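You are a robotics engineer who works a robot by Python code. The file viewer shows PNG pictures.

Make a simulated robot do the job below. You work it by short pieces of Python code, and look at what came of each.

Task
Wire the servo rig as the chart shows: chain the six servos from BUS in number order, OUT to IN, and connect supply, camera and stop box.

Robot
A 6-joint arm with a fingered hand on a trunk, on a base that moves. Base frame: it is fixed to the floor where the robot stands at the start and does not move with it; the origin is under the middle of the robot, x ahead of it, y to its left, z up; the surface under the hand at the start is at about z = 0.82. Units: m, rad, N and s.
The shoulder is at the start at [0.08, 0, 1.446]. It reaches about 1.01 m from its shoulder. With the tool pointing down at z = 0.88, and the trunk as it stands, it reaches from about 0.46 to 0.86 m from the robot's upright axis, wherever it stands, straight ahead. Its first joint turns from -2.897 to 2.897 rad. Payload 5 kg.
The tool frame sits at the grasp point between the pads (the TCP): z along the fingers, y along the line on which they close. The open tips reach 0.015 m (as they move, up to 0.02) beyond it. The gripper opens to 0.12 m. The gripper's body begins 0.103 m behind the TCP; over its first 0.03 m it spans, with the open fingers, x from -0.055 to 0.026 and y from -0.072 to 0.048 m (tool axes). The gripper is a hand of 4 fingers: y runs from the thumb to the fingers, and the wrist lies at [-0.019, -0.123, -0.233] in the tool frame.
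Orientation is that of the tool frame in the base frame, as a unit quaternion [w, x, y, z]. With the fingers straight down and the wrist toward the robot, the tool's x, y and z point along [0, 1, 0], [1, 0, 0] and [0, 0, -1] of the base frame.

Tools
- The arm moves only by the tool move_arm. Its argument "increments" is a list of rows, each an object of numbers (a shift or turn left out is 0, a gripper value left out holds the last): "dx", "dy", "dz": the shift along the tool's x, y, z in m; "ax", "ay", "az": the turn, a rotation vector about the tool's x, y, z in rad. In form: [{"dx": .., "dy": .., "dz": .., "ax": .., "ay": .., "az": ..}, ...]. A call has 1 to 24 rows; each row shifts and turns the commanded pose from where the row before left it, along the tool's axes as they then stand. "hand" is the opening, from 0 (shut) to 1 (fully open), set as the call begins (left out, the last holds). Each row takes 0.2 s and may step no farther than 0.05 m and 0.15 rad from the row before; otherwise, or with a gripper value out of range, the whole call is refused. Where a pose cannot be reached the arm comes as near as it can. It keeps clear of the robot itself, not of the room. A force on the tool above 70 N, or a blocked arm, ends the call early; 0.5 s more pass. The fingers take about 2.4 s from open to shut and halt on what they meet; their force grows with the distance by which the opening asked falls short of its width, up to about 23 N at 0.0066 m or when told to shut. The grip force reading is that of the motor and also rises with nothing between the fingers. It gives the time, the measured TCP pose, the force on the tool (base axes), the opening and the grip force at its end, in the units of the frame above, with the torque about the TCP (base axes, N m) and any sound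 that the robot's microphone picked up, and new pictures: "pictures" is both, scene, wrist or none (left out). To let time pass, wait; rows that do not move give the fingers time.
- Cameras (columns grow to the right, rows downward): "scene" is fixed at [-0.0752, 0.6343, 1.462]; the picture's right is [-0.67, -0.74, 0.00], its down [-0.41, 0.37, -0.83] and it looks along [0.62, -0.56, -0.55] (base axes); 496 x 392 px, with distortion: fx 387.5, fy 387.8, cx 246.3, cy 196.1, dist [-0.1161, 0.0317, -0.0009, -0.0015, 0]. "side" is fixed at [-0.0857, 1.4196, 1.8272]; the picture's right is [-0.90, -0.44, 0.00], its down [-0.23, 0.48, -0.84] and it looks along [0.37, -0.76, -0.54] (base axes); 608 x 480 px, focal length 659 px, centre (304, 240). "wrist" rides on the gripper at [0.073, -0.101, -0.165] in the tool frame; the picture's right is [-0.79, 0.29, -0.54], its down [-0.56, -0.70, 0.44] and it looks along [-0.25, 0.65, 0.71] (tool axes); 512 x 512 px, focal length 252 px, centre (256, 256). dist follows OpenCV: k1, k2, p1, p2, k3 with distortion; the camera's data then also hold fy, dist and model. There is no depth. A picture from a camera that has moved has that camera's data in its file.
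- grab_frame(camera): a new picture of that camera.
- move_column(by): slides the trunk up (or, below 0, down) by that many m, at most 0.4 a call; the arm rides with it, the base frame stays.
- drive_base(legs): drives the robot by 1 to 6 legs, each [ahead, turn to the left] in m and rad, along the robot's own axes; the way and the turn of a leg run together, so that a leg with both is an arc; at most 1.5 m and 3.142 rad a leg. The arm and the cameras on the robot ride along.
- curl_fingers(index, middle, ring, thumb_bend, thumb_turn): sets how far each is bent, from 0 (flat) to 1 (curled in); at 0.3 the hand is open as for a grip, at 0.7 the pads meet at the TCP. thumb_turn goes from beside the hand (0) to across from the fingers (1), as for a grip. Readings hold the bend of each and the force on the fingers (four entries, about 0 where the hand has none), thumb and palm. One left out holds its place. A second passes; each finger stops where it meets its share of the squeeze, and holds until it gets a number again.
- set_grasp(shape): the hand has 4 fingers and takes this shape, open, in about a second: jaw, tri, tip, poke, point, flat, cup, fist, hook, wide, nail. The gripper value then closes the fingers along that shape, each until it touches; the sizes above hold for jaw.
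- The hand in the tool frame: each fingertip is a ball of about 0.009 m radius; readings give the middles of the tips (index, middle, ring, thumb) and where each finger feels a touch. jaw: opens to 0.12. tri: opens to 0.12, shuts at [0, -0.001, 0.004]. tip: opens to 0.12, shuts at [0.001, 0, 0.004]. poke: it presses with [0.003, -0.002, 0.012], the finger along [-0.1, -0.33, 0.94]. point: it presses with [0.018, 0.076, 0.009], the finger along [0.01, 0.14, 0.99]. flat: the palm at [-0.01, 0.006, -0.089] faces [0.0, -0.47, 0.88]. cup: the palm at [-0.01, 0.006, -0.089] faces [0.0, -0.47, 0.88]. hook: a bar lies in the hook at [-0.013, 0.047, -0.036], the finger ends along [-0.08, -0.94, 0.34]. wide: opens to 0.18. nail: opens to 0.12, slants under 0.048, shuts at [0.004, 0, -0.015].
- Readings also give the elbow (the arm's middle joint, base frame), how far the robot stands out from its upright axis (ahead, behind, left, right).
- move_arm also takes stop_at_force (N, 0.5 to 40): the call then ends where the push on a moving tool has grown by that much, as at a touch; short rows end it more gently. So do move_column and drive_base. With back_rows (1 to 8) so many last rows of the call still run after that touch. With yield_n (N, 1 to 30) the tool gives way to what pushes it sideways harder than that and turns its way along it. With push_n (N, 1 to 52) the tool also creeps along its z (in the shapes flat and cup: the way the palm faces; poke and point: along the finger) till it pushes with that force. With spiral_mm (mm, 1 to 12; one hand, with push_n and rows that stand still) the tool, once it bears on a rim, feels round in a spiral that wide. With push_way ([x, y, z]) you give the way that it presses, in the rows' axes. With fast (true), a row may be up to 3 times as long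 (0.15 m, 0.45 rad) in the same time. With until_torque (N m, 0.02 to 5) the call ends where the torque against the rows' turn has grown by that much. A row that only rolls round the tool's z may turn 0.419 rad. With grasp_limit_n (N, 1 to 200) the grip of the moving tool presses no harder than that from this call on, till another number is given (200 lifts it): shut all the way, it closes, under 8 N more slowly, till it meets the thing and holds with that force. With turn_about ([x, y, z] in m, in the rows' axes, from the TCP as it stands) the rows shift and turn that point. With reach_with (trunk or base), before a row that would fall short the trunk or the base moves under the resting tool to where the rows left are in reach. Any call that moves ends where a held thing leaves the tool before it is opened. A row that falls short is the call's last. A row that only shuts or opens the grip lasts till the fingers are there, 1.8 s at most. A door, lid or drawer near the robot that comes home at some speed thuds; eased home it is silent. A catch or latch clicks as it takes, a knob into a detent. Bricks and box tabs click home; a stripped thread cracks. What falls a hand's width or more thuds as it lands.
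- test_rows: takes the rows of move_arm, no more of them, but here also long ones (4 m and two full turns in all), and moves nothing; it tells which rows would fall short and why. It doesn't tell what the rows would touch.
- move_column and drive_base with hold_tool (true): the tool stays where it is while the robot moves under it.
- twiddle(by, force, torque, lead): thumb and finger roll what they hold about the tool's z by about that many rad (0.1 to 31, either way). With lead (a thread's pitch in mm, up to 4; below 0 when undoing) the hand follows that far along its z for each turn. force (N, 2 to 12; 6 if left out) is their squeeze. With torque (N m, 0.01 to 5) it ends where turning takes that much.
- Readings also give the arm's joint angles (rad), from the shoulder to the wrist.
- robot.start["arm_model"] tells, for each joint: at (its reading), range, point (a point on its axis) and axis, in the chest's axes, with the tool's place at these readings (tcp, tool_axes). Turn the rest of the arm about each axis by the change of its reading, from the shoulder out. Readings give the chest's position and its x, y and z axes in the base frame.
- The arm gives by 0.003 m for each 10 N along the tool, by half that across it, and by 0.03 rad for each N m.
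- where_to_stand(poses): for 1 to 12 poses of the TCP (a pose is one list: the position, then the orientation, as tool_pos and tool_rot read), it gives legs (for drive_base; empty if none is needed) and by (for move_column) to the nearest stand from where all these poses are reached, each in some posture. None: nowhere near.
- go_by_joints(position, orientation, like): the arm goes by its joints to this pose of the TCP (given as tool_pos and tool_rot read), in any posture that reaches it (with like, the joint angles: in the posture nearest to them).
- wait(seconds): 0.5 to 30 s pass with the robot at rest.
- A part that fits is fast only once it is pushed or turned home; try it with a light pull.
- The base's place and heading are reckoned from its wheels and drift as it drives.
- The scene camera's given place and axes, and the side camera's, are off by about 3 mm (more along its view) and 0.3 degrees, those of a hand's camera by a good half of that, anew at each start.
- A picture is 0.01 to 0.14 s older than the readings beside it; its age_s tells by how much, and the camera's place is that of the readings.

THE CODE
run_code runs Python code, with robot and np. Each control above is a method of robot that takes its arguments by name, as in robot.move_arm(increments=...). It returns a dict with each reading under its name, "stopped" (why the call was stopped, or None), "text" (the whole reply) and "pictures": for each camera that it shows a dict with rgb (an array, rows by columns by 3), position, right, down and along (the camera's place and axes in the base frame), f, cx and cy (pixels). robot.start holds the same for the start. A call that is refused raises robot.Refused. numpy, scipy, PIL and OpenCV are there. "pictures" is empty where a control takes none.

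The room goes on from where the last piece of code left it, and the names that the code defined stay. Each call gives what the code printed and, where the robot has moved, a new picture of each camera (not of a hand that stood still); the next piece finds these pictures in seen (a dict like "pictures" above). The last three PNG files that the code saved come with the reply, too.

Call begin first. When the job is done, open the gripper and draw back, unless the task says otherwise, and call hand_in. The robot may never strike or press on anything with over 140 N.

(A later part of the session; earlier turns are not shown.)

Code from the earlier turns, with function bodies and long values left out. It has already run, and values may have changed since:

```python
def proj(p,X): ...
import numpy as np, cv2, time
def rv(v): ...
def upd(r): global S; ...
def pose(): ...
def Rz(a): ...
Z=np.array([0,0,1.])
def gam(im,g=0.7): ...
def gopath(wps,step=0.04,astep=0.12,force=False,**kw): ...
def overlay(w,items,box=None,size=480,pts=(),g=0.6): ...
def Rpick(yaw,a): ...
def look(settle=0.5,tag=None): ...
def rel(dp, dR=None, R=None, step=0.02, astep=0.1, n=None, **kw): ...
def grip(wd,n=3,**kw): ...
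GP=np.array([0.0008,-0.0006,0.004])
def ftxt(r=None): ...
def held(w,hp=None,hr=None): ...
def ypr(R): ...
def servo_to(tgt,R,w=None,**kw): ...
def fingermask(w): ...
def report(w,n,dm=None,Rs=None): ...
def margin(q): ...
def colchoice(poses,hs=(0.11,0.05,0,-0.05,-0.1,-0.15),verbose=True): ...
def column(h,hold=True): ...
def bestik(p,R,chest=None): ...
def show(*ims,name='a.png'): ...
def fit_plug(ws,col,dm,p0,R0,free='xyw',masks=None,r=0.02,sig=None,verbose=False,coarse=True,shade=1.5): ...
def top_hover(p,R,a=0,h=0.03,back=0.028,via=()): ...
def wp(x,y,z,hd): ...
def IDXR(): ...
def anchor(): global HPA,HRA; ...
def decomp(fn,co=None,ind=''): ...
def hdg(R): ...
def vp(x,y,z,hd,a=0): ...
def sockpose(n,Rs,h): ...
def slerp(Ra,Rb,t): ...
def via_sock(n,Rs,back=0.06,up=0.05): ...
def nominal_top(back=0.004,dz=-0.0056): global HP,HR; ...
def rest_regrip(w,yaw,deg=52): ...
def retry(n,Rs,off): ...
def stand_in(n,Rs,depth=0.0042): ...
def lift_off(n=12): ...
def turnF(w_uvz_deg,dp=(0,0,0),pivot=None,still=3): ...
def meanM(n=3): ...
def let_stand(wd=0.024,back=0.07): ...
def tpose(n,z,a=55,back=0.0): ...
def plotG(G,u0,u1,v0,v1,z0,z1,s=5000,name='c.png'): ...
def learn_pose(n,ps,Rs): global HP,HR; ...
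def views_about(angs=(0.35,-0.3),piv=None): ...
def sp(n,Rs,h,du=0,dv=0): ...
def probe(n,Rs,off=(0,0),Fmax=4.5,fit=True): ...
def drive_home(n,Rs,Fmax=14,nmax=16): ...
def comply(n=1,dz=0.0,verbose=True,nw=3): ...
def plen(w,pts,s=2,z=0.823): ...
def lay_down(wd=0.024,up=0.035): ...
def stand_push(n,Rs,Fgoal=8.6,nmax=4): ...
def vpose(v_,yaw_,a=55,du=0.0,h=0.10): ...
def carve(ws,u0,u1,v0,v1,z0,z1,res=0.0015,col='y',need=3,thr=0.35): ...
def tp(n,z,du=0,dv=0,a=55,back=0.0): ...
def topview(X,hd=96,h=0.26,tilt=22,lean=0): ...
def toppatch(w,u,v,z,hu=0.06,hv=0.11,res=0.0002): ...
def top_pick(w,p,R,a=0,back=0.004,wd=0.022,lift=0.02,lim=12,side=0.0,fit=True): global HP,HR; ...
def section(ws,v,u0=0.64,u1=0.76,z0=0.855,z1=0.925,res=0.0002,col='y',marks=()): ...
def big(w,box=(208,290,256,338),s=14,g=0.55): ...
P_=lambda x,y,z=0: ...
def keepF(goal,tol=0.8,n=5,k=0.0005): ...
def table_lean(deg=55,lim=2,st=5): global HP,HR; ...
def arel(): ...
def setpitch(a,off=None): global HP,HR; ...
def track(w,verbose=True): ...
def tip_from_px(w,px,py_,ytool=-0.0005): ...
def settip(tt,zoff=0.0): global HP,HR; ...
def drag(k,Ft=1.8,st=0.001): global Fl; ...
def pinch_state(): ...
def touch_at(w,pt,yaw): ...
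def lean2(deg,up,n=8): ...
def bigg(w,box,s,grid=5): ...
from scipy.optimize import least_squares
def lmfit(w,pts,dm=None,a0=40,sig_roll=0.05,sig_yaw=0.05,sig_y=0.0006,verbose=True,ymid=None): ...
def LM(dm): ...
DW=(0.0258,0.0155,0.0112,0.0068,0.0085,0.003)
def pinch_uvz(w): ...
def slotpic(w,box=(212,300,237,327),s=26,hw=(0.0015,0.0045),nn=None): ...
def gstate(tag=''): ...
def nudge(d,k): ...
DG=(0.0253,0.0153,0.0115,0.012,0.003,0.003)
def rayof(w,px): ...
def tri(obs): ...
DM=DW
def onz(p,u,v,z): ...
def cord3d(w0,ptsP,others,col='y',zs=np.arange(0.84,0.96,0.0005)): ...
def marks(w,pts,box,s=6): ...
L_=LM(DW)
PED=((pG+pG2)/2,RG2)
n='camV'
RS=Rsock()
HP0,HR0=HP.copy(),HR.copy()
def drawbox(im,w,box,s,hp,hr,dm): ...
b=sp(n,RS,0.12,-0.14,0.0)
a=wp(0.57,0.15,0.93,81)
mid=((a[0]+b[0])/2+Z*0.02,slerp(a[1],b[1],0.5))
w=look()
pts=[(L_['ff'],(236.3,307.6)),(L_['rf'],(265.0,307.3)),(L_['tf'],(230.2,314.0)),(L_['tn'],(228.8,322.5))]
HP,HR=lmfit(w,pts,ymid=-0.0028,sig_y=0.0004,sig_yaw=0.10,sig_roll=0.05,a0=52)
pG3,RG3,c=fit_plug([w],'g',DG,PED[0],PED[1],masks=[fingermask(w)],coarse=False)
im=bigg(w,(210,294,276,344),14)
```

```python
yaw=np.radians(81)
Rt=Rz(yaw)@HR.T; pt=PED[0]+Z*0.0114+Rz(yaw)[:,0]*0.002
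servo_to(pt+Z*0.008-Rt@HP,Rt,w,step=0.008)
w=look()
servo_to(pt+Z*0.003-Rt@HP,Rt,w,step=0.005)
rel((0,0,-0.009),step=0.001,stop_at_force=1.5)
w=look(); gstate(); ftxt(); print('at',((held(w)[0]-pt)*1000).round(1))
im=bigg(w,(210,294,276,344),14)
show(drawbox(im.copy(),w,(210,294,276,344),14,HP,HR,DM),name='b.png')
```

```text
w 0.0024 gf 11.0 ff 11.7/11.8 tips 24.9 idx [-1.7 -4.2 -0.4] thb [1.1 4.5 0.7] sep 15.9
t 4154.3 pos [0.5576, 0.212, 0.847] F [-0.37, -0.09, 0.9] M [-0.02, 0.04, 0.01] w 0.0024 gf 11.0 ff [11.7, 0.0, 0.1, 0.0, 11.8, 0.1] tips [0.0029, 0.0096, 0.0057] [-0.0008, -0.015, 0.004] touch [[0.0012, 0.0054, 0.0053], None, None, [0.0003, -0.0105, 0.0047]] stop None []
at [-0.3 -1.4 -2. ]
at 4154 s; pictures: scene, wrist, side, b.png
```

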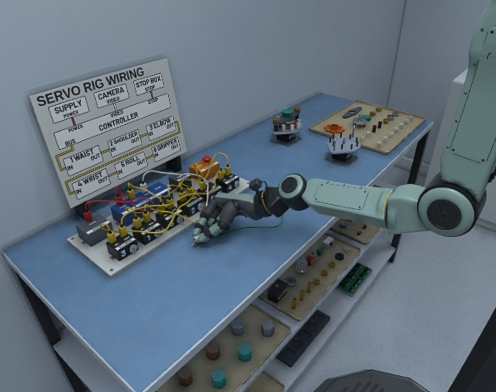

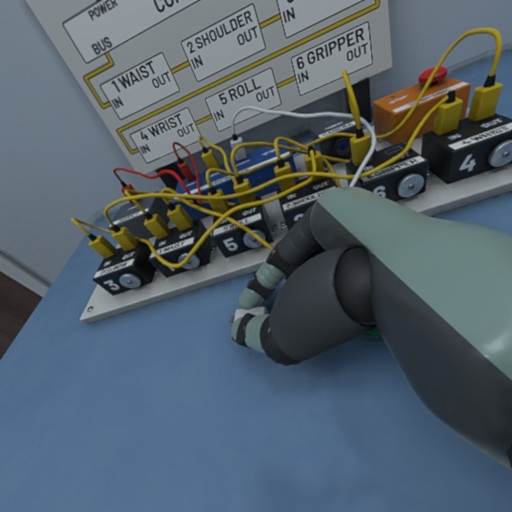

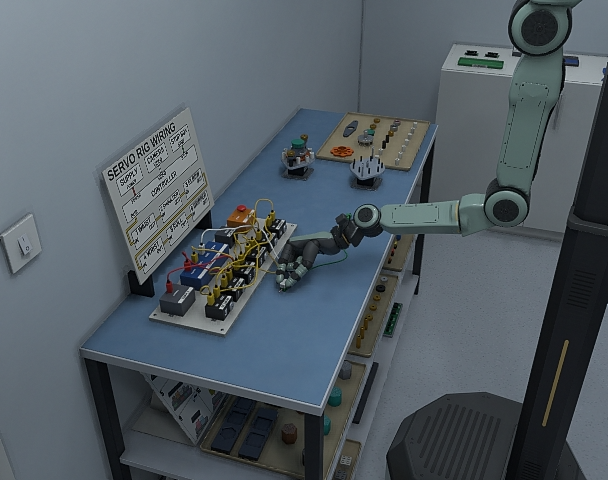

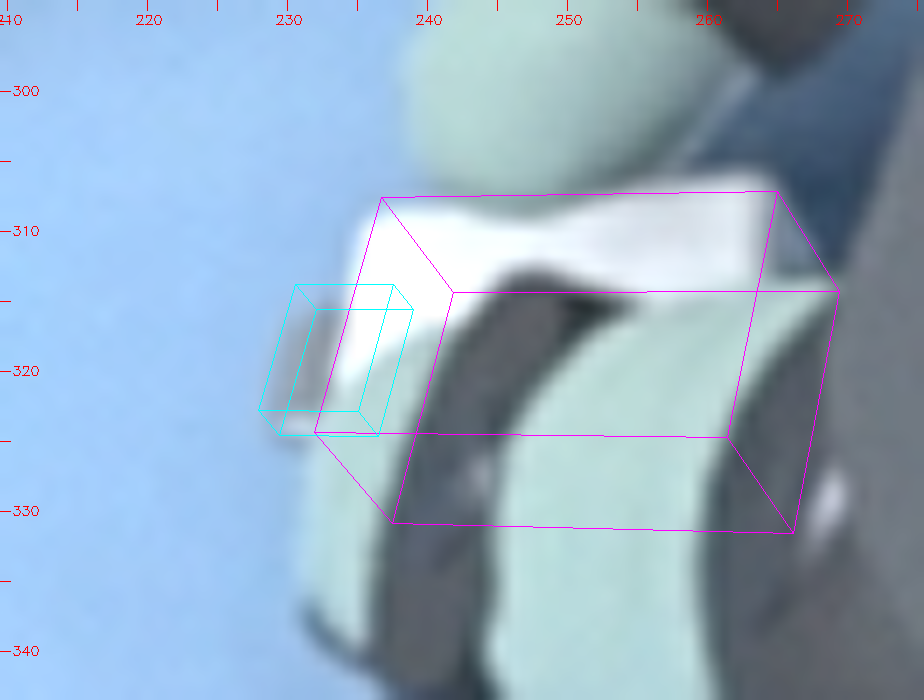

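```python
grip(0.019,5)
w=look(); gstate(); ftxt()
show(bigg(w,(210,284,286,344),12),gam(w['rgb']),name='b.png')
```

```text
w 0.0179 gf 0.9 ff 0.5/0.3 tips 33.0 idx [-2.3 -5.4 -3.3] thb [-2.   9.6 -1. ] sep 17.9
t 4157.1 pos [0.5577, 0.2121, 0.8468] F [-0.04, -0.49, 0.04] M [-0.03, -0.02, 0.02] w 0.0179 gf 0.9 ff [0.5, 0.0, 0.1, 0.0, 0.3, 0.0] tips [0.002, 0.0165, 0.0054] [0.0, -0.0163, 0.0024] touch [[-0.0003, 0.0111, 0.0021], None, None, [-0.002, -0.0067, 0.0014]] stop None []
at 4158 s; pictures: scene, wrist, side, b.png
```

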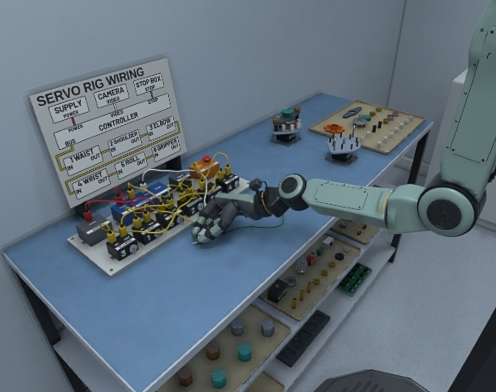

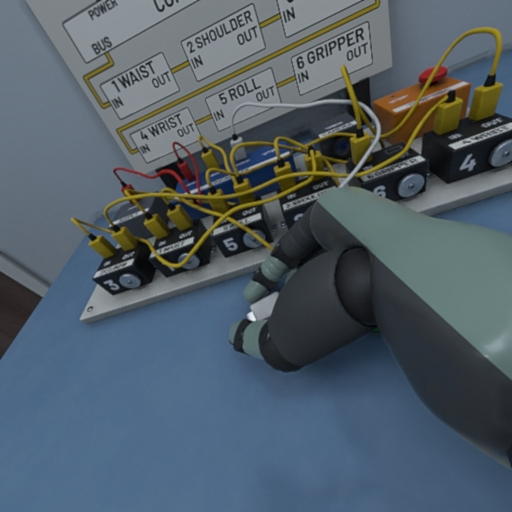

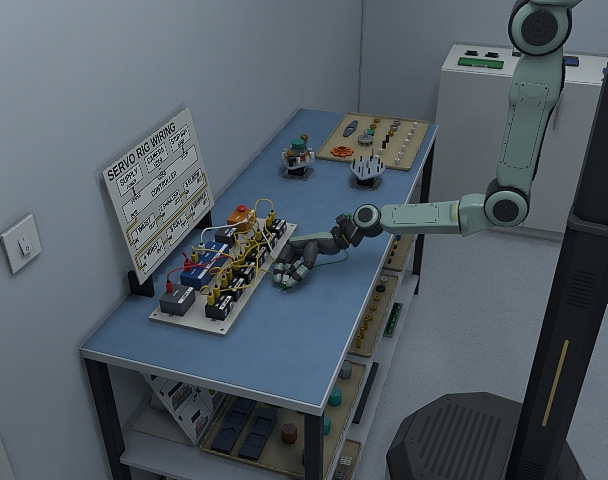

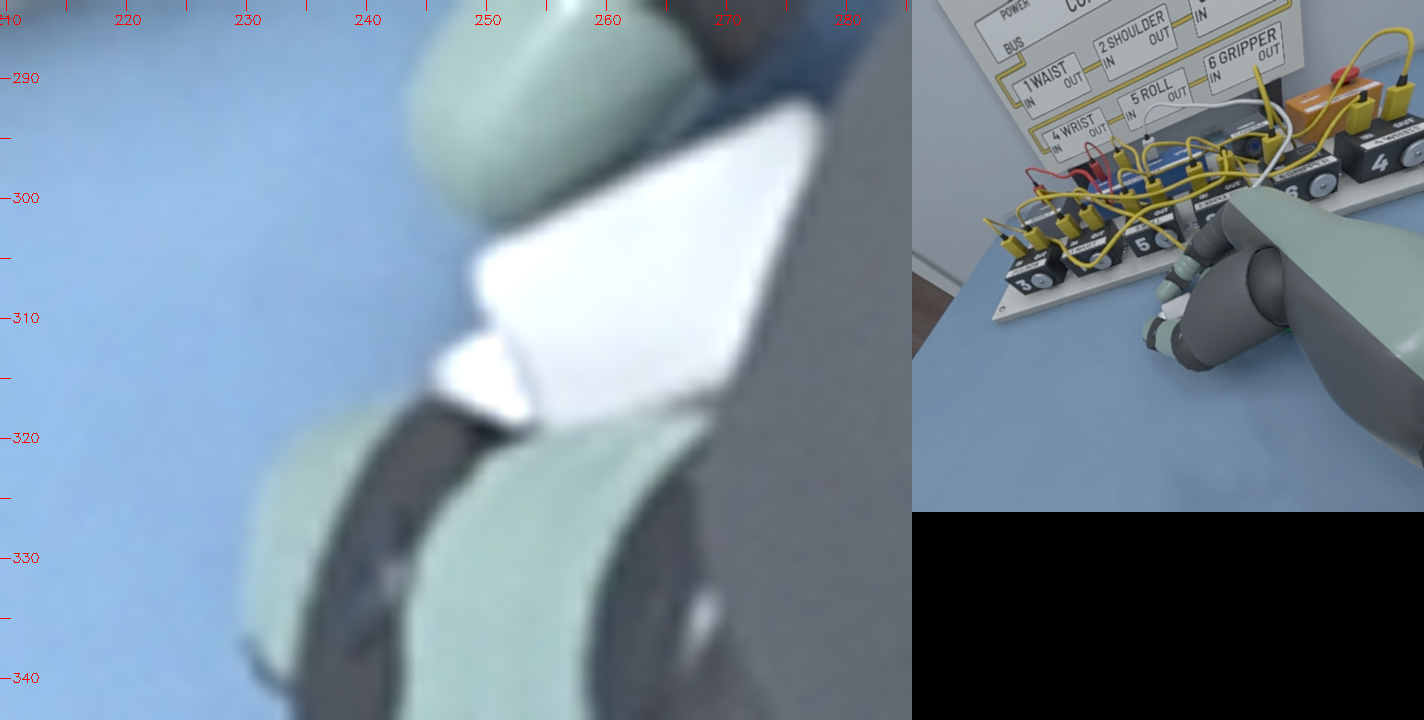

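```python
grip(0.034,5)
w=look(); gstate(); ftxt()
p,R=pose()
show(bigg(w,(210,264,306,354),7),name='b.png')
```

```text
w 0.0329 gf 0.0 ff 0.1/0.0 tips 51.7
t 4160.1 pos [0.5577, 0.2121, 0.8468] F [0.16, -0.06, -0.06] M [-0.03, -0.02, 0.01] w 0.0329 gf 0.0 ff [0.1, 0.0, 0.0, 0.0, 0.0, 0.0] tips [0.0009, 0.0245, 0.0052] [-0.0005, -0.0272, 0.0042] touch None stop None []
at 4160 s; pictures: scene, wrist, side, b.png
```

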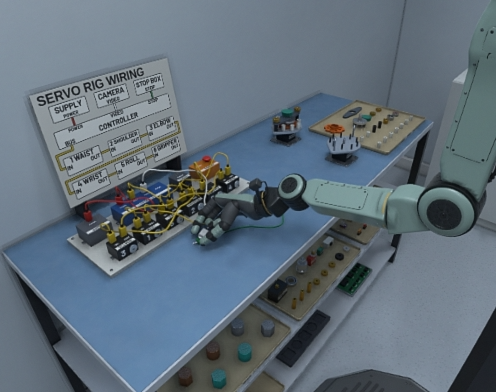

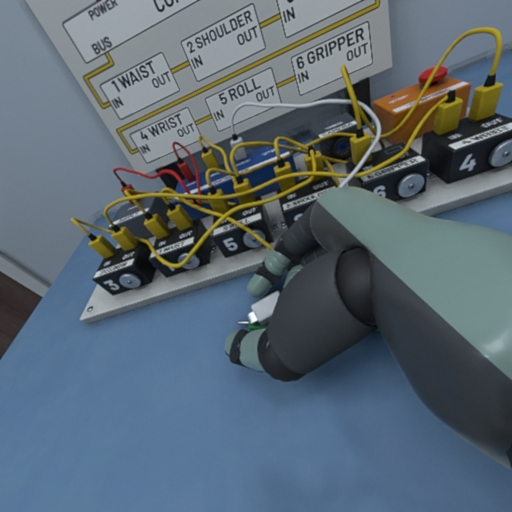

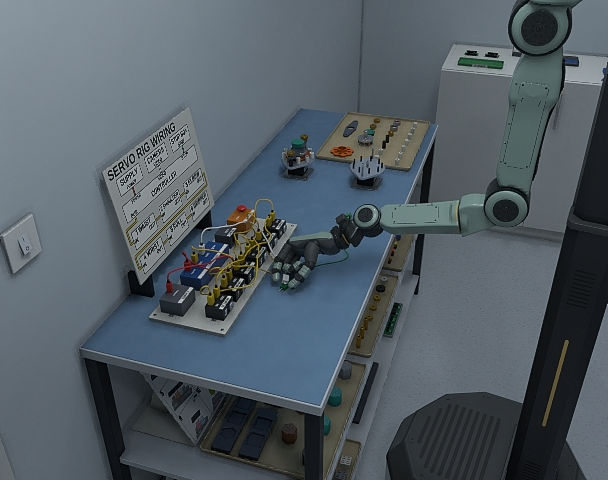

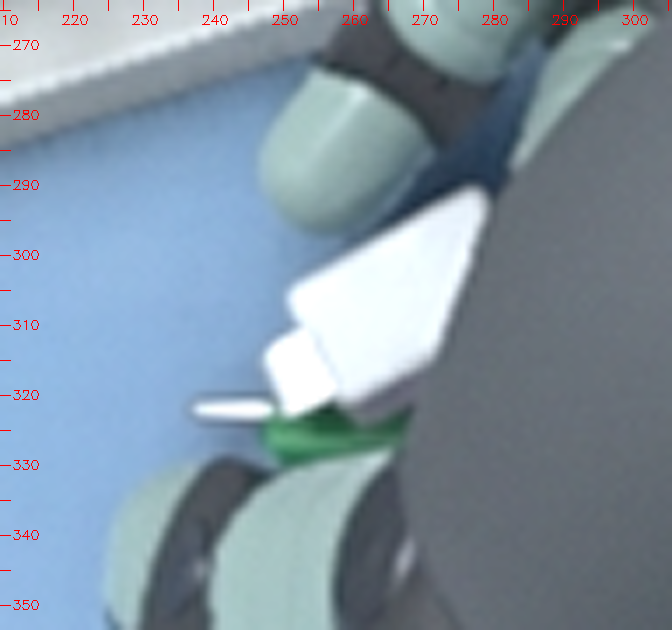

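```python
rel(Z*0.04,step=0.005,stop_at_force=3)
gopath([vp(0.55,0.17,0.90,95)],step=0.015,astep=0.08)
w=look(); wA=w
show(gam(w['rgb']),bigg(w,(150,290,250,380),6),name='b.png')
```

```text
at 4166 s; pictures: scene, wrist, side, b.png
```

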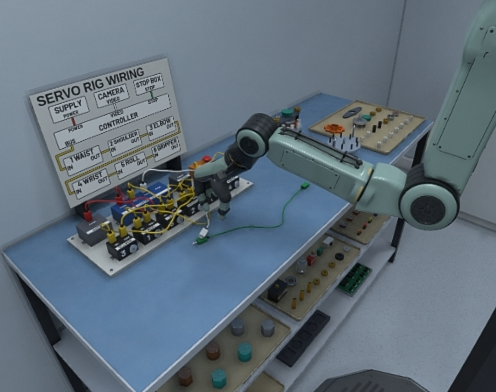

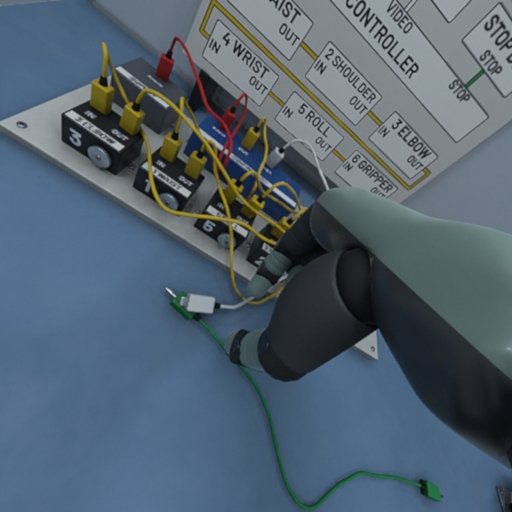

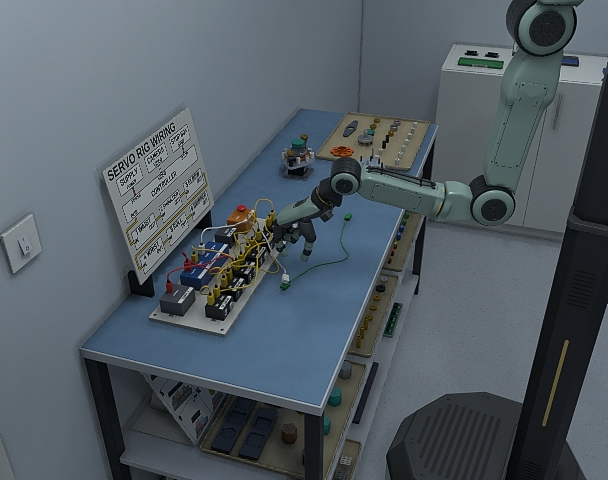

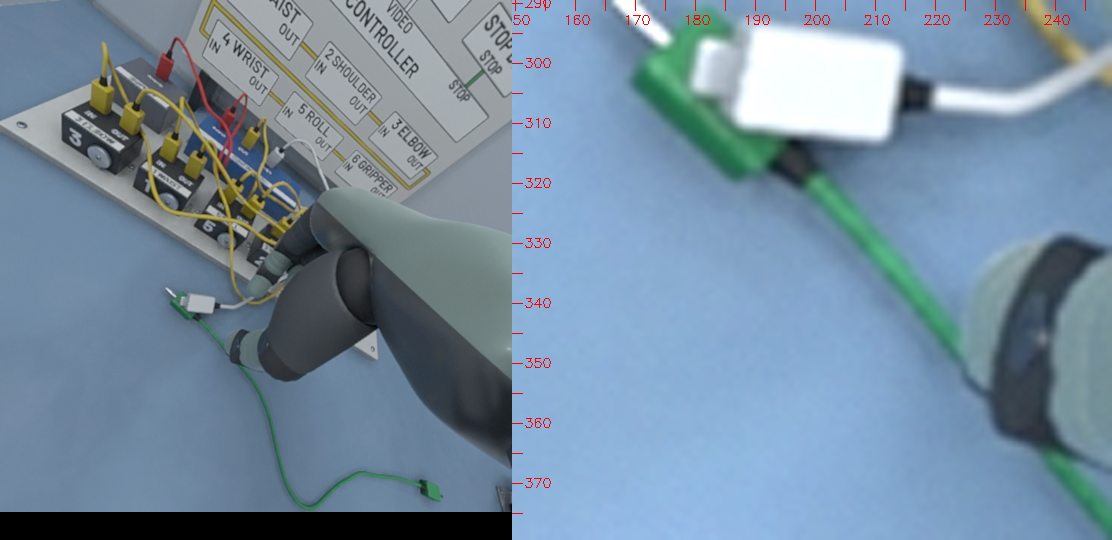

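```python
gopath([vp(0.575,0.165,0.90,150)],step=0.015,astep=0.1)
wB=look()
gopath([vp(0.55,0.17,0.90,95),vp(0.545,0.175,0.895,45)],step=0.015,astep=0.1)
wC=look()
X0=np.array([0.563,0.203,0.842])
ims=[]
for w_ in (wA,wB,wC):
    c=proj(w_,X0).astype(int); print(c)
    ims.append(bigg(w_,(c[0]-28,c[1]-22,c[0]+28,c[1]+22),9))
show(*ims,name='b.png')
```

```text
[198 300]
[202 288]
[188 317]
at 4173 s; pictures: scene, wrist, side, b.png
```

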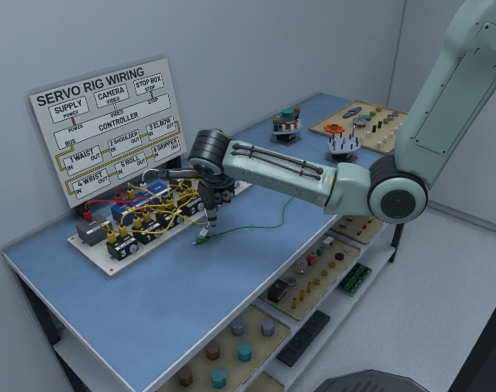

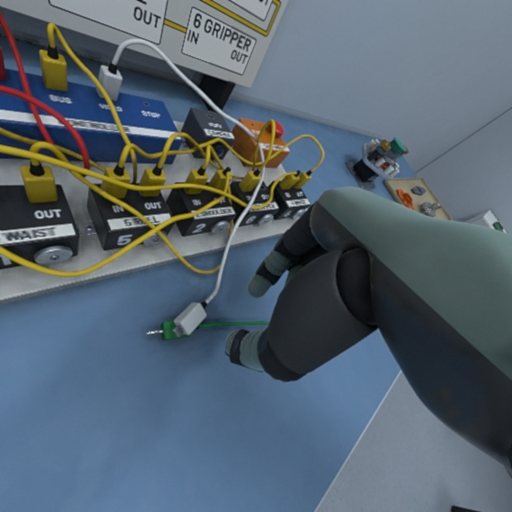

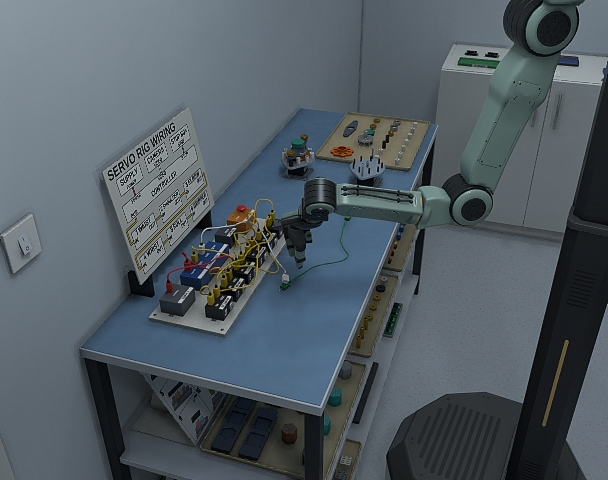

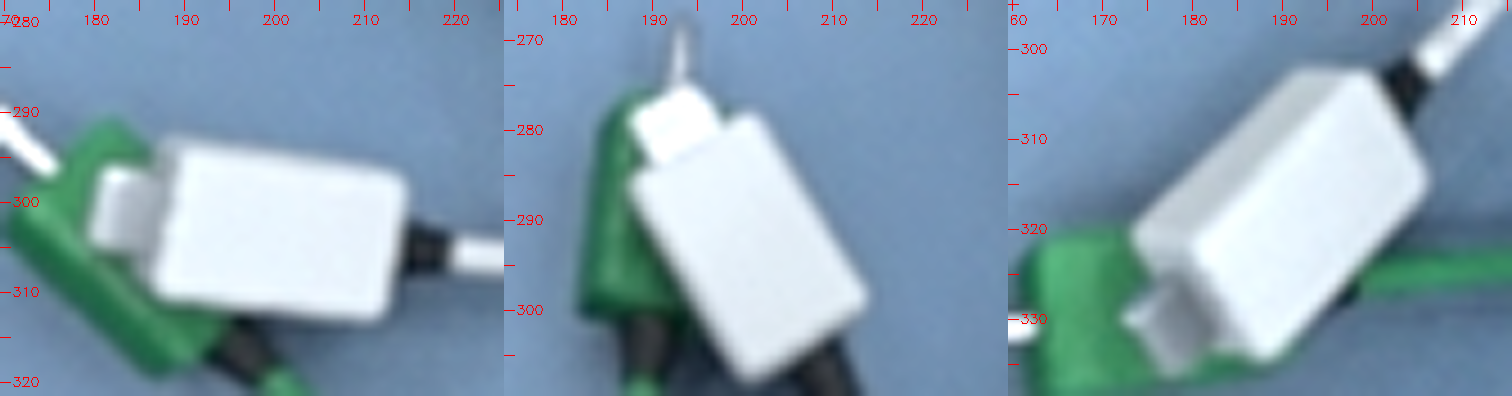

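```python
def mvfit(obs,p0,R0,sigc=0.0007,verbose=True):
    def mk(x): return p0+x[:3],R0@rv(x[3:6])
    def f(x):
        p,R=mk(x); r=[]
        for i,(w_,pts_) in enumerate(obs):
            dc=x[6+3*i:9+3*i]
            P=np.array([q[0] for q in pts_]); X=np.array([q[1] for q in pts_],float)
            r+=list(((proj(w_,p+P@R.T-dc)-X)/0.4).ravel())+list(dc/sigc)
        return np.array(r)
    s=least_squares(f,np.zeros(6+3*len(obs)),x_scale=[0.001]*3+[0.05]*3+[0.001]*(3*len(obs)))
    p,R=mk(s.x)
    if verbose: print(p.round(4),ypr(R).round(1),'cost %.1f'%(2*s.cost),(s.x[6:]*1000).round(1))
    return p,R
L_['ffb']=(DW[0]/2,-DW[1]/2,-DW[2]/2)
obs=[(wA,[(L_['ff'],(189.5,293.1)),(L_['fn'],(186.4,310.5)),(L_['rf'],(215.0,296.6)),(L_['rn'],(212.3,313.4)),(L_['tf'],(181.2,295.8)),(L_['tn'],(179.3,304.9))]),
(wB,[(L_['ff'],(201.4,277.4)),(L_['fn'],(187.2,285.5)),(L_['rf'],(214.2,298.6)),(L_['rn'],(200.3,308.6)),(L_['tf'],(193.9,274.6)),(L_['tn'],(187.2,278.5))]),
(wC,[(L_['ff'],(179.9,321.7)),(L_['fn'],(188.1,335)),(L_['rf'],(199.2,301.7)),(L_['rn'],(206.7,314.7)),(L_['ffb'],(172.8,320.3)),(L_['tf'],(174.2,328.9)),(L_['tn'],(178.4,336.7))])]
pW,RW=mvfit(obs,X0,Rz(np.radians(115)))
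print(RW)
show(*[overlay(w_,[(pW,RW,DW)],size=400) for w_ in (wA,wB,wC)],name='b.png')
```

```text
[0.5633 0.2    0.8379] [119.5   0.8 -26. ] cost 36.9 [-0.2 -0.7 -0.2  0.3  0.   0.1 -0.1  0.7  0.1]
[[-0.4924 -0.7792 -0.3878]
 [ 0.8703 -0.4476 -0.2057]
 [-0.0133 -0.4387  0.8985]]
at 4173 s; pictures: b.png
```

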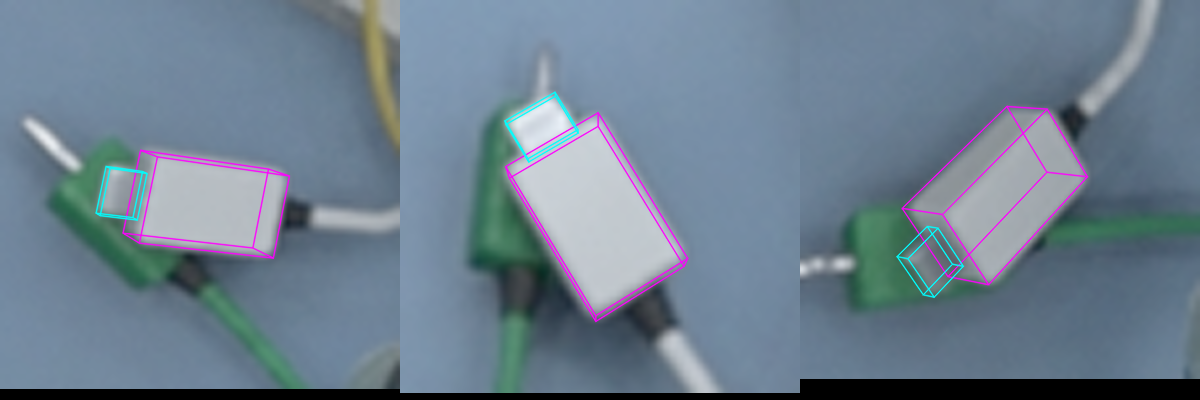

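```python
decomp(colchoice); decomp(margin); decomp(bestik)
import time
t0=time.time()
for pos in ((0.53,0.22),):
  for a_ in (35,45):
    for hd in (100,120,140,160,180,200):
        print(pos,a_,hd,end=': ')
        import io,contextlib
        buf=io.StringIO()
        with contextlib.redirect_stdout(buf):
            colchoice([vp(pos[0],pos[1],0.838,hd,a_)],hs=(0.11,0.05,-0.03,-0.12))
        print(buf.getvalue().replace('\n',' '))
print(time.time()-t0)
```

```text
def colchoice (poses, hs=(0.11, 0.05, 0, -0.05, -0.1, -0.15), verbose=True)
  _=CH(); cp=_0; cR=_1; out=[]; L34: for(hs)>L480; h=it; c=(np.array([cp[0],cp[1],(1.4458+h)]),cR); ms=[]; L118: for(poses)>L338; _=it; p=_0; R=_1; _=bestik(np.array(p),R,c); q=_0; e=_1; el=fk(q,c,pts=True)[2][3]; ms.append(((margin(q)-(e*30))-(max(0,(0.95-el[2]))*5))); >L118; L338: out.append(min(ms)); if(verbose)TRUE>L412; >L34; L412: print(h,np.round(ms,2)); >L34; L480: return hs[int(np.argmax(out))];
def margin (q)
  m=np.minimum((q-_rg[((None,None),0)]),(_rg[((None,None),1)]-q))[JI]; m[2]=min(m[2],(q[3]-0.35)); return min(m.min(),(abs(q[5])-0.1));
def bestik (p, R, chest=None)
  j1=-np.arctan2(p[1],p[0]); best=None; L68: for(((0.3, -1.0), (0.5, -2.2), (-0.5, 1.5), (-0.5, 2.7), (0, -2.9)))>L198; _=it; s5=_0; s7=_1; _=ik(p,R,[j1,0.5,0,1.2,s5,-1.4,s7],chest); q=_0; e=_1; if(best)NONE>L144; if((e<best[1]))FALSE>L150; L144: best=(q,e); L150: if((e<0.0001))TRUE>L166; >L68; L166: if((q[5]<0))TRUE>L188; >L68; L188: ((0.3, -1.0), (0.5, -2.2), (-0.5, 1.5), (-0.5, 2.7), (0, -2.9)); return (q,e); L198: return best;
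(0.53, 0.22) 35 100: 0.11 [0.29] 0.05 [0.24] -0.03 [0.22] -0.12 [0.1] 
(0.53, 0.22) 35 120: 0.11 [0.45] 0.05 [0.4] -0.03 [0.38] -0.12 [0.3] 
(0.53, 0.22) 35 140: 0.11 [0.38] 0.05 [0.59] -0.03 [0.47] -0.12 [0.29] 
(0.53, 0.22) 35 160: 0.11 [-0.59] 0.05 [0.33] -0.03 [0.3] -0.12 [0.13] 
(0.53, 0.22) 35 180: 0.11 [-1.53] 0.05 [-0.66] -0.03 [0.21] -0.12 [-0.11] 
(0.53, 0.22) 35 200: 0.11 [-2.28] 0.05 [-1.45] -0.03 [-0.46] -0.12 [-0.49] 
(0.53, 0.22) 45 100: 0.11 [0.33] 0.05 [0.26] -0.03 [0.23] -0.12 [0.09] 
(0.53, 0.22) 45 120: 0.11 [0.5] 0.05 [0.46] -0.03 [0.41] -0.12 [0.32] 
(0.53, 0.22) 45 140: 0.11 [-0.39] 0.05 [0.45] -0.03 [0.43] -0.12 [0.28] 
(0.53, 0.22) 45 160: 0.11 [-1.48] 0.05 [-0.56] -0.03 [0.29] -0.12 [0.1] 
(0.53, 0.22) 45 180: 0.11 [-2.45] 0.05 [-1.58] -0.03 [-0.53] -0.12 [-0.06] 
(0.53, 0.22) 45 200: 0.11 [-3.21] 0.05 [-2.39] -0.03 [-1.38] -0.12 [-0.39] 
9.251579284667969
at 4173 s; pictures: none, as the robot has not moved
```

```python
grip(0.024,3)
Rk=Rpick(np.radians(119.5),0)@rv([np.radians(-14),0,0])
print('tool y',Rk[:,1],'plug -y',-RW[:,1])
c=pW-RW[:,0]*0.001+RW[:,2]*0.002
gopath([vp(0.55,0.17,0.90,95),(c-Rk[:,2]*0.03-Rk@GP,Rk)],step=0.015,astep=0.1)
w=look()
show(overlay(w,[(pW,RW,DW)],size=400),gam(w['rgb']),name='b.png')
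```

```text
tool y [0.8445 0.4778 0.2419] plug -y [0.7792 0.4476 0.4387]
at 4178 s; pictures: scene, wrist, side, b.png
```

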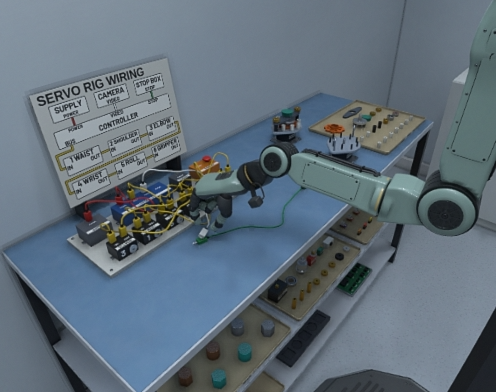

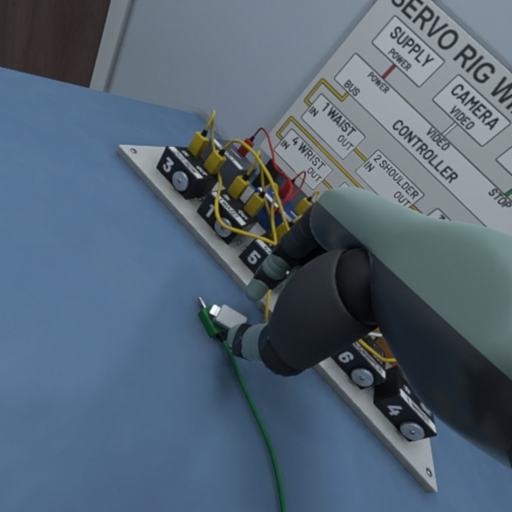

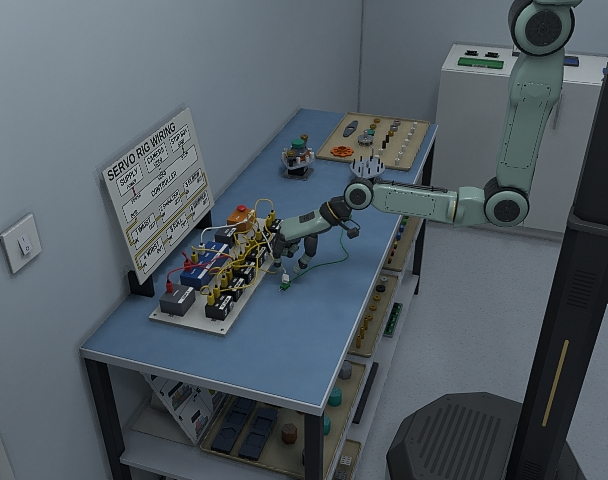

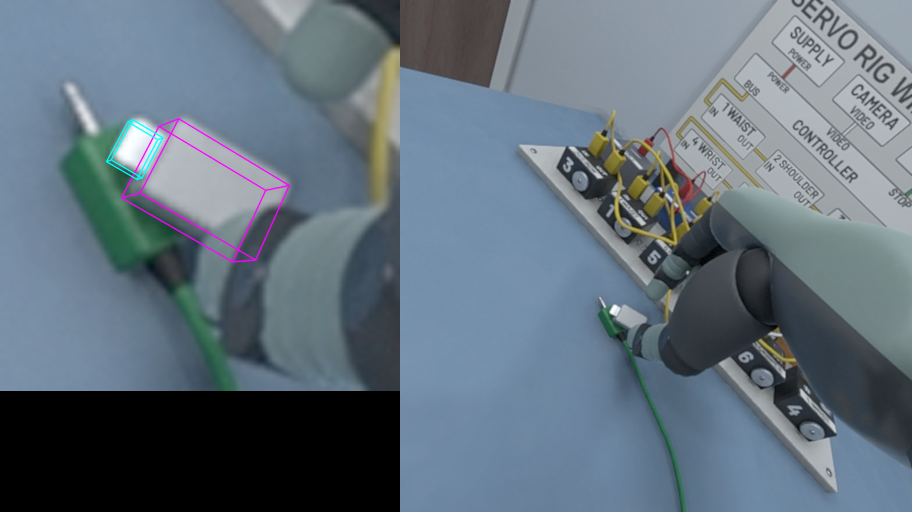

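```python
servo_to(c-Rk[:,2]*0.008-Rk@GP,Rk,w,step=0.005,stop_at_force=3)
w=look()
servo_to(c-Rk@GP,Rk,w,step=0.003,stop_at_force=2.5)
w=look(); gstate('open'); i0=overlay(w,[(pW,RW,DW)],(212,285,272,345),size=400)
for lim in (2,5,9):
    upd(robot.move_arm(increments=[{}]*(7 if lim==2 else 3),hand=0,grasp_limit_n=lim)); gstate(str(lim))
rel(Z*0.02,step=0.004)
w=look(); gstate('lifted'); ftxt()
show(i0,bigg(w,(212,285,272,345),14),name='b.png')
```

```text
open w 0.0220 gf 0.1 ff 0.0/0.0 tips 43.3
2 w 0.0123 gf 2.0 ff 1.7/1.9 tips 32.4 idx [-0.7 -7.4 -1.2] thb [1.3 8.7 2.5] sep 16.3
5 w 0.0114 gf 5.6 ff 4.4/4.6 tips 30.6 idx [-0.4 -7.2 -0.7] thb [0.1 7.6 1.5] sep 15.7
9 w 0.0095 gf 9.5 ff 8.2/8.0 tips 30.2 idx [-1.1 -5.6  0.4] thb [1.1 8.  1.2] sep 16.4
lifted w 0.0114 gf 9.0 ff 8.9/8.8 tips 30.0 idx [-0.3 -6.3  0. ] thb [0.8 8.5 1.1] sep 15.1
t 4187.6 pos [0.5636, 0.1998, 0.8651] F [-0.1, 0.48, -0.16] M [-0.02, -0.01, -0.04] w 0.0114 gf 9.0 ff [8.9, 0.0, 0.0, 0.0, 8.8, 0.0] tips [0.0013, 0.0127, 0.0048] [0.0001, -0.0172, 0.0029] touch [[0.001, 0.0064, 0.0048], None, None, [0.0009, -0.0087, 0.004]] stop None []
at 4188 s; pictures: scene, wrist, side, b.png
```

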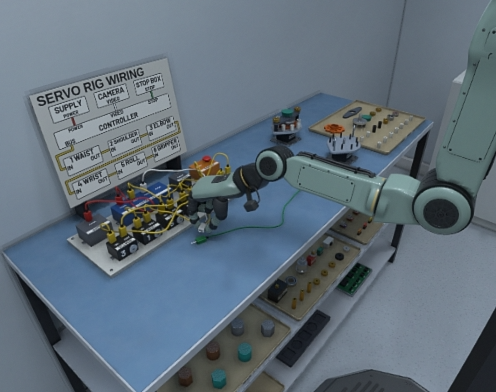

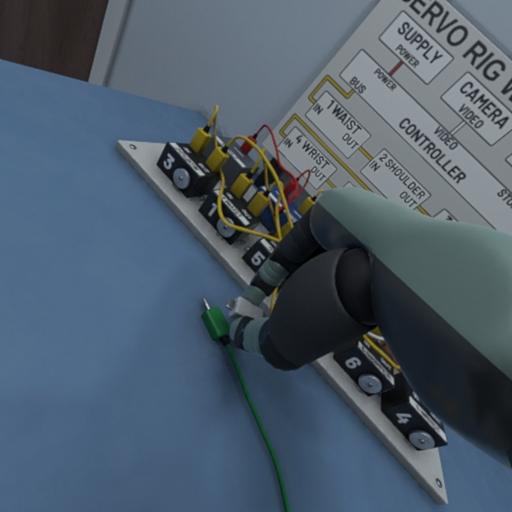

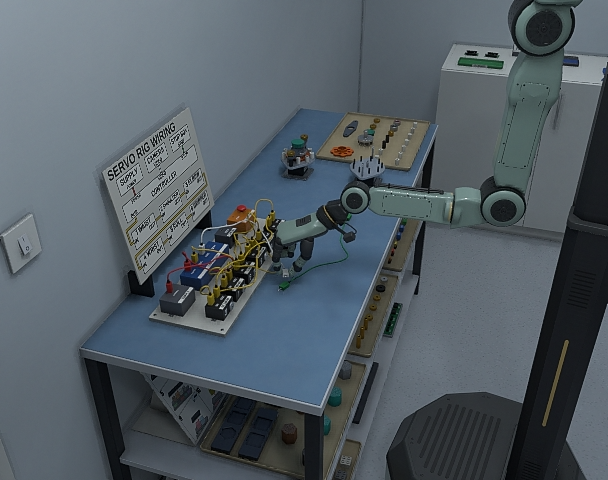

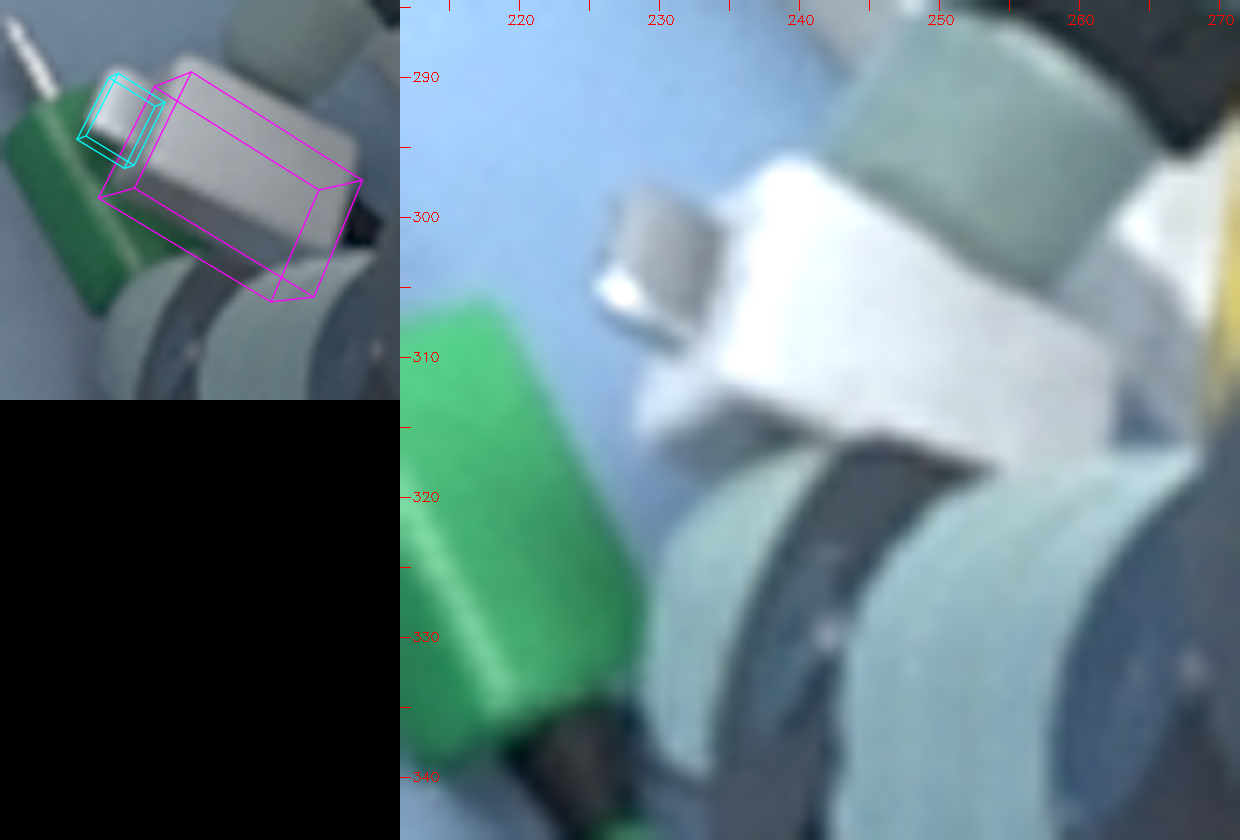

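```python
pts=[(L_['ff'],(239.3,294.8)),(L_['fn'],(233.2,311.5)),(L_['fnb'],(227.8,315.5)),(L_['rf'],(263.5,309.3)),(L_['tf'],(228.3,297.3)),(L_['tn'],(225,304.7))]
for ym in (0,-0.0012,-0.002):
    HP,HR=lmfit(w,pts,ymid=ym,sig_y=0.0004,sig_yaw=0.1,sig_roll=0.1,a0=0)
    print((HR.T@(HP-GP))*1000,ypr(held(w)[1]))
gopath([wp(0.555,0.20,0.92,135),wp(0.54,0.28,0.96,150),wp(0.525,0.315,0.87,150)],step=0.015,stop_at_force=3)
w=look(); ftxt()
```

```text
centre from tips-mid [ 0.1 -0.4 -5.7] a_rel -0.2 roll 2.1 yaw 3.4 res px [-0.3  0.1  0.5 -0.1 -1.1  0.4  0.8  0.2 -0.  -1.   0.1  0.6]
[-0.0561 -0.9782 -5.5444] [122.8331   0.8305 -12.0248]
centre from tips-mid [ 0.7 -0.5 -3.9] a_rel -0.9 roll 2.8 yaw 3.6 res px [-0.3  0.   0.6 -0.  -1.2  0.5  0.9  0.2 -0.1 -1.1  0.1  0.6]
[ 0.6895  0.1319 -3.7763] [123.1638   0.2081 -11.3253]
centre from tips-mid [ 1.2 -0.5 -2.7] a_rel -1.3 roll 3.4 yaw 3.7 res px [-0.3 -0.1  0.7 -0.  -1.3  0.6  0.9  0.3 -0.2 -1.1  0.   0.6]
[ 1.1998  0.8739 -2.6524] [123.3595  -0.183  -10.811 ]
t 4198.6 pos [0.5266, 0.3149, 0.8775] F [0.28, 0.1, -0.21] M [0.01, -0.01, -0.04] w 0.0114 gf 8.8 ff [8.4, 0.0, 0.0, 0.0, 8.5, 0.1] tips [0.0013, 0.0127, 0.0048] [0.0001, -0.0172, 0.0029] touch [[0.0007, 0.0073, 0.0042], None, None, [0.0011, -0.0085, 0.0038]] stop None []
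at 4199 s; pictures: scene, wrist, side
```

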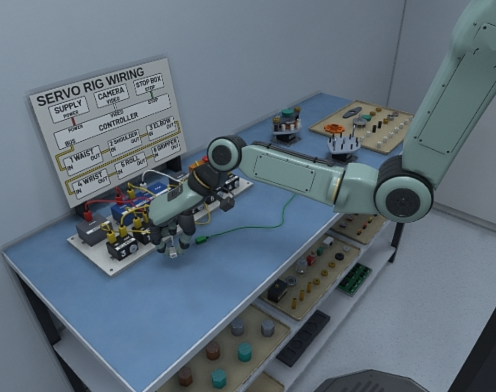

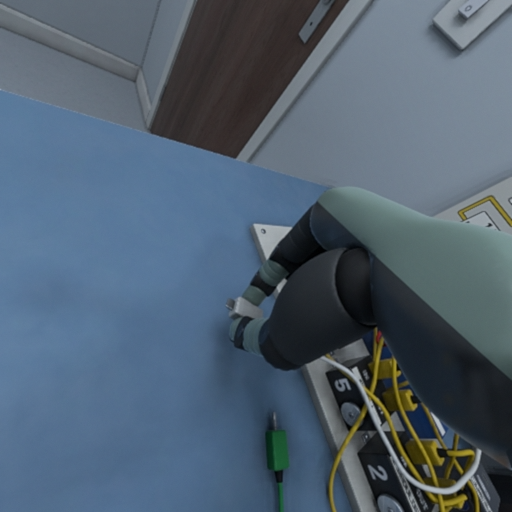

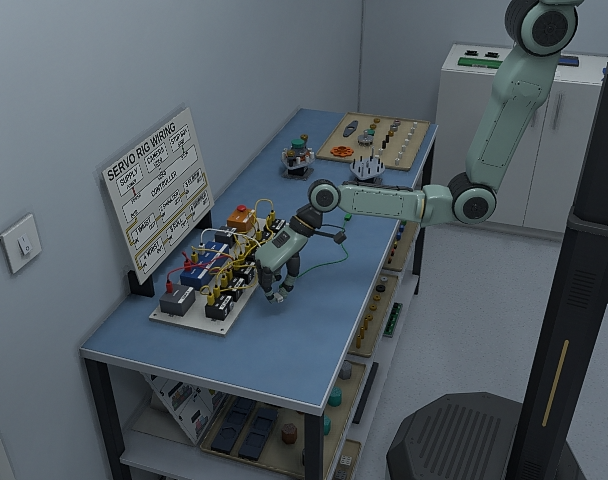

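```python
gopath([wp(0.535,0.308,0.85,145)],step=0.012,stop_at_force=3)
cW,RW=lay_down(up=0.04)
print(cW,ypr(RW),pose()[0])
COL='g'; DM=DG
w,p1,R1,im=top_hover(PED[0],PED[1],via=[vp(0.53,0.25,0.90,115)])
show(im,gam(w['rgb']),name='b.png')
```

```text
[0.536  0.3064 0.8303] [145.0467   0.3201  -0.0372] [0.537  0.3072 0.8768]
plug [0.56   0.2107 0.8267] [80. -0.  0.] moved 6.1 cost 35
at 4210 s; pictures: scene, wrist, side, b.png
```

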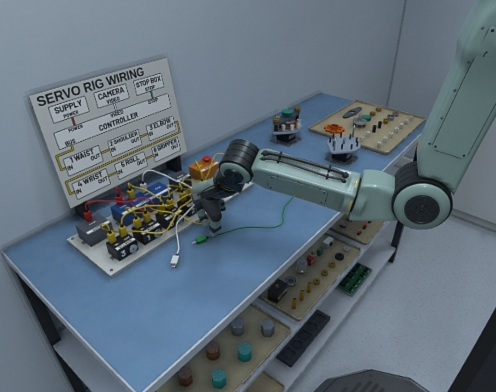

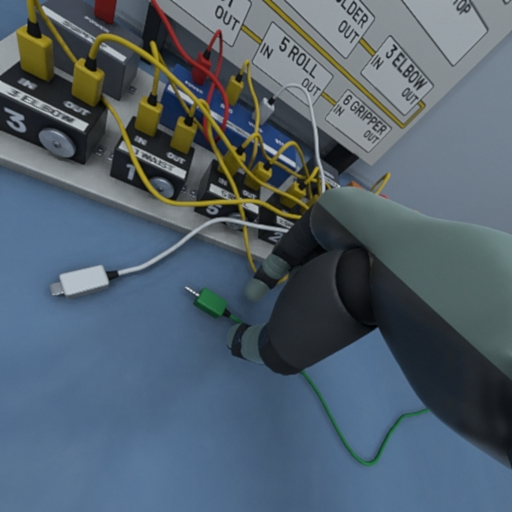

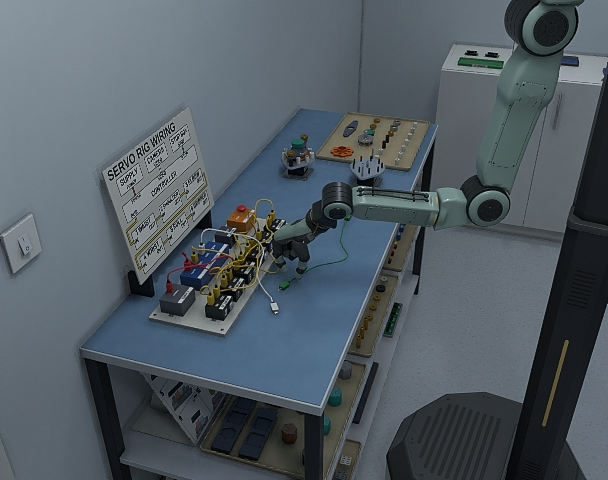

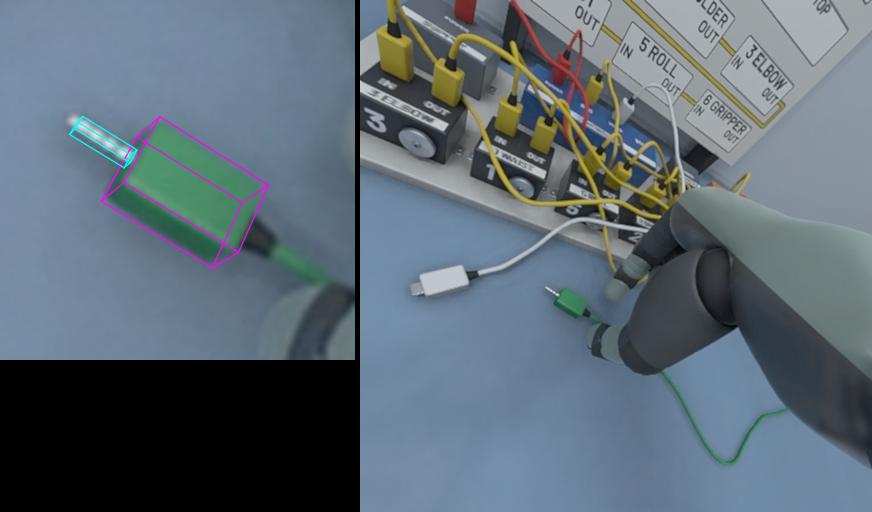

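```python
colchoice([vp(0.495,0.215,0.838,145,0),vp(0.495,0.215,0.838,145,50),vp(0.495,0.215,0.838,155,48)],hs=(0.05,0.0,-0.03,-0.06))
w,im=top_pick(w,p1,R1,back=0.0,fit=True,lift=0.012,lim=9)
gstate()
gopath([wp(0.53,0.205,0.842,105),wp(0.495,0.212,0.842,148)],step=0.012,astep=0.08,stop_at_force=3)
w=look()
show(im,gam(w['rgb']),name='b.png')
```

```text
0.05 [0.26 0.38 0.15]
0.0 [0.27 0.38 0.32]
-0.03 [0.28 0.33 0.25]
-0.06 [0.3  0.28 0.2 ]
refit moved 0.9 cost 151
plug centre from pinch [-0.4  0.1 -5.8] pinch height 11.5 ff [2.6, 0.1, 0.1, 0.0, 0.5, 0.1]
t 4222.1 pos [0.5605, 0.2099, 0.8449] F [-0.03, 0.09, -0.1] M [-0.01, 0.05, 0.03] w 0.0133 gf 8.9 ff [8.0, 0.1, 0.1, 0.1, 8.0, 0.0] tips [0.0014, 0.0165, 0.0051] [-0.0004, -0.0138, 0.0034] touch [[0.0011, 0.0094, 0.0034], None, None, [0.0004, -0.0069, 0.0028]] stop None []
held mm [-0.84 -0.61  0.21] deg [-0.8 -0.4  1. ] cost 77
 w 0.0133 gf 8.9 ff 8.0/8.0 tips 30.4 idx [-0.3 -7.1 -1.7] thb [ 0.8  6.9 -0.6] sep 16.3
at 4226 s; pictures: scene, wrist, side, b.png
```

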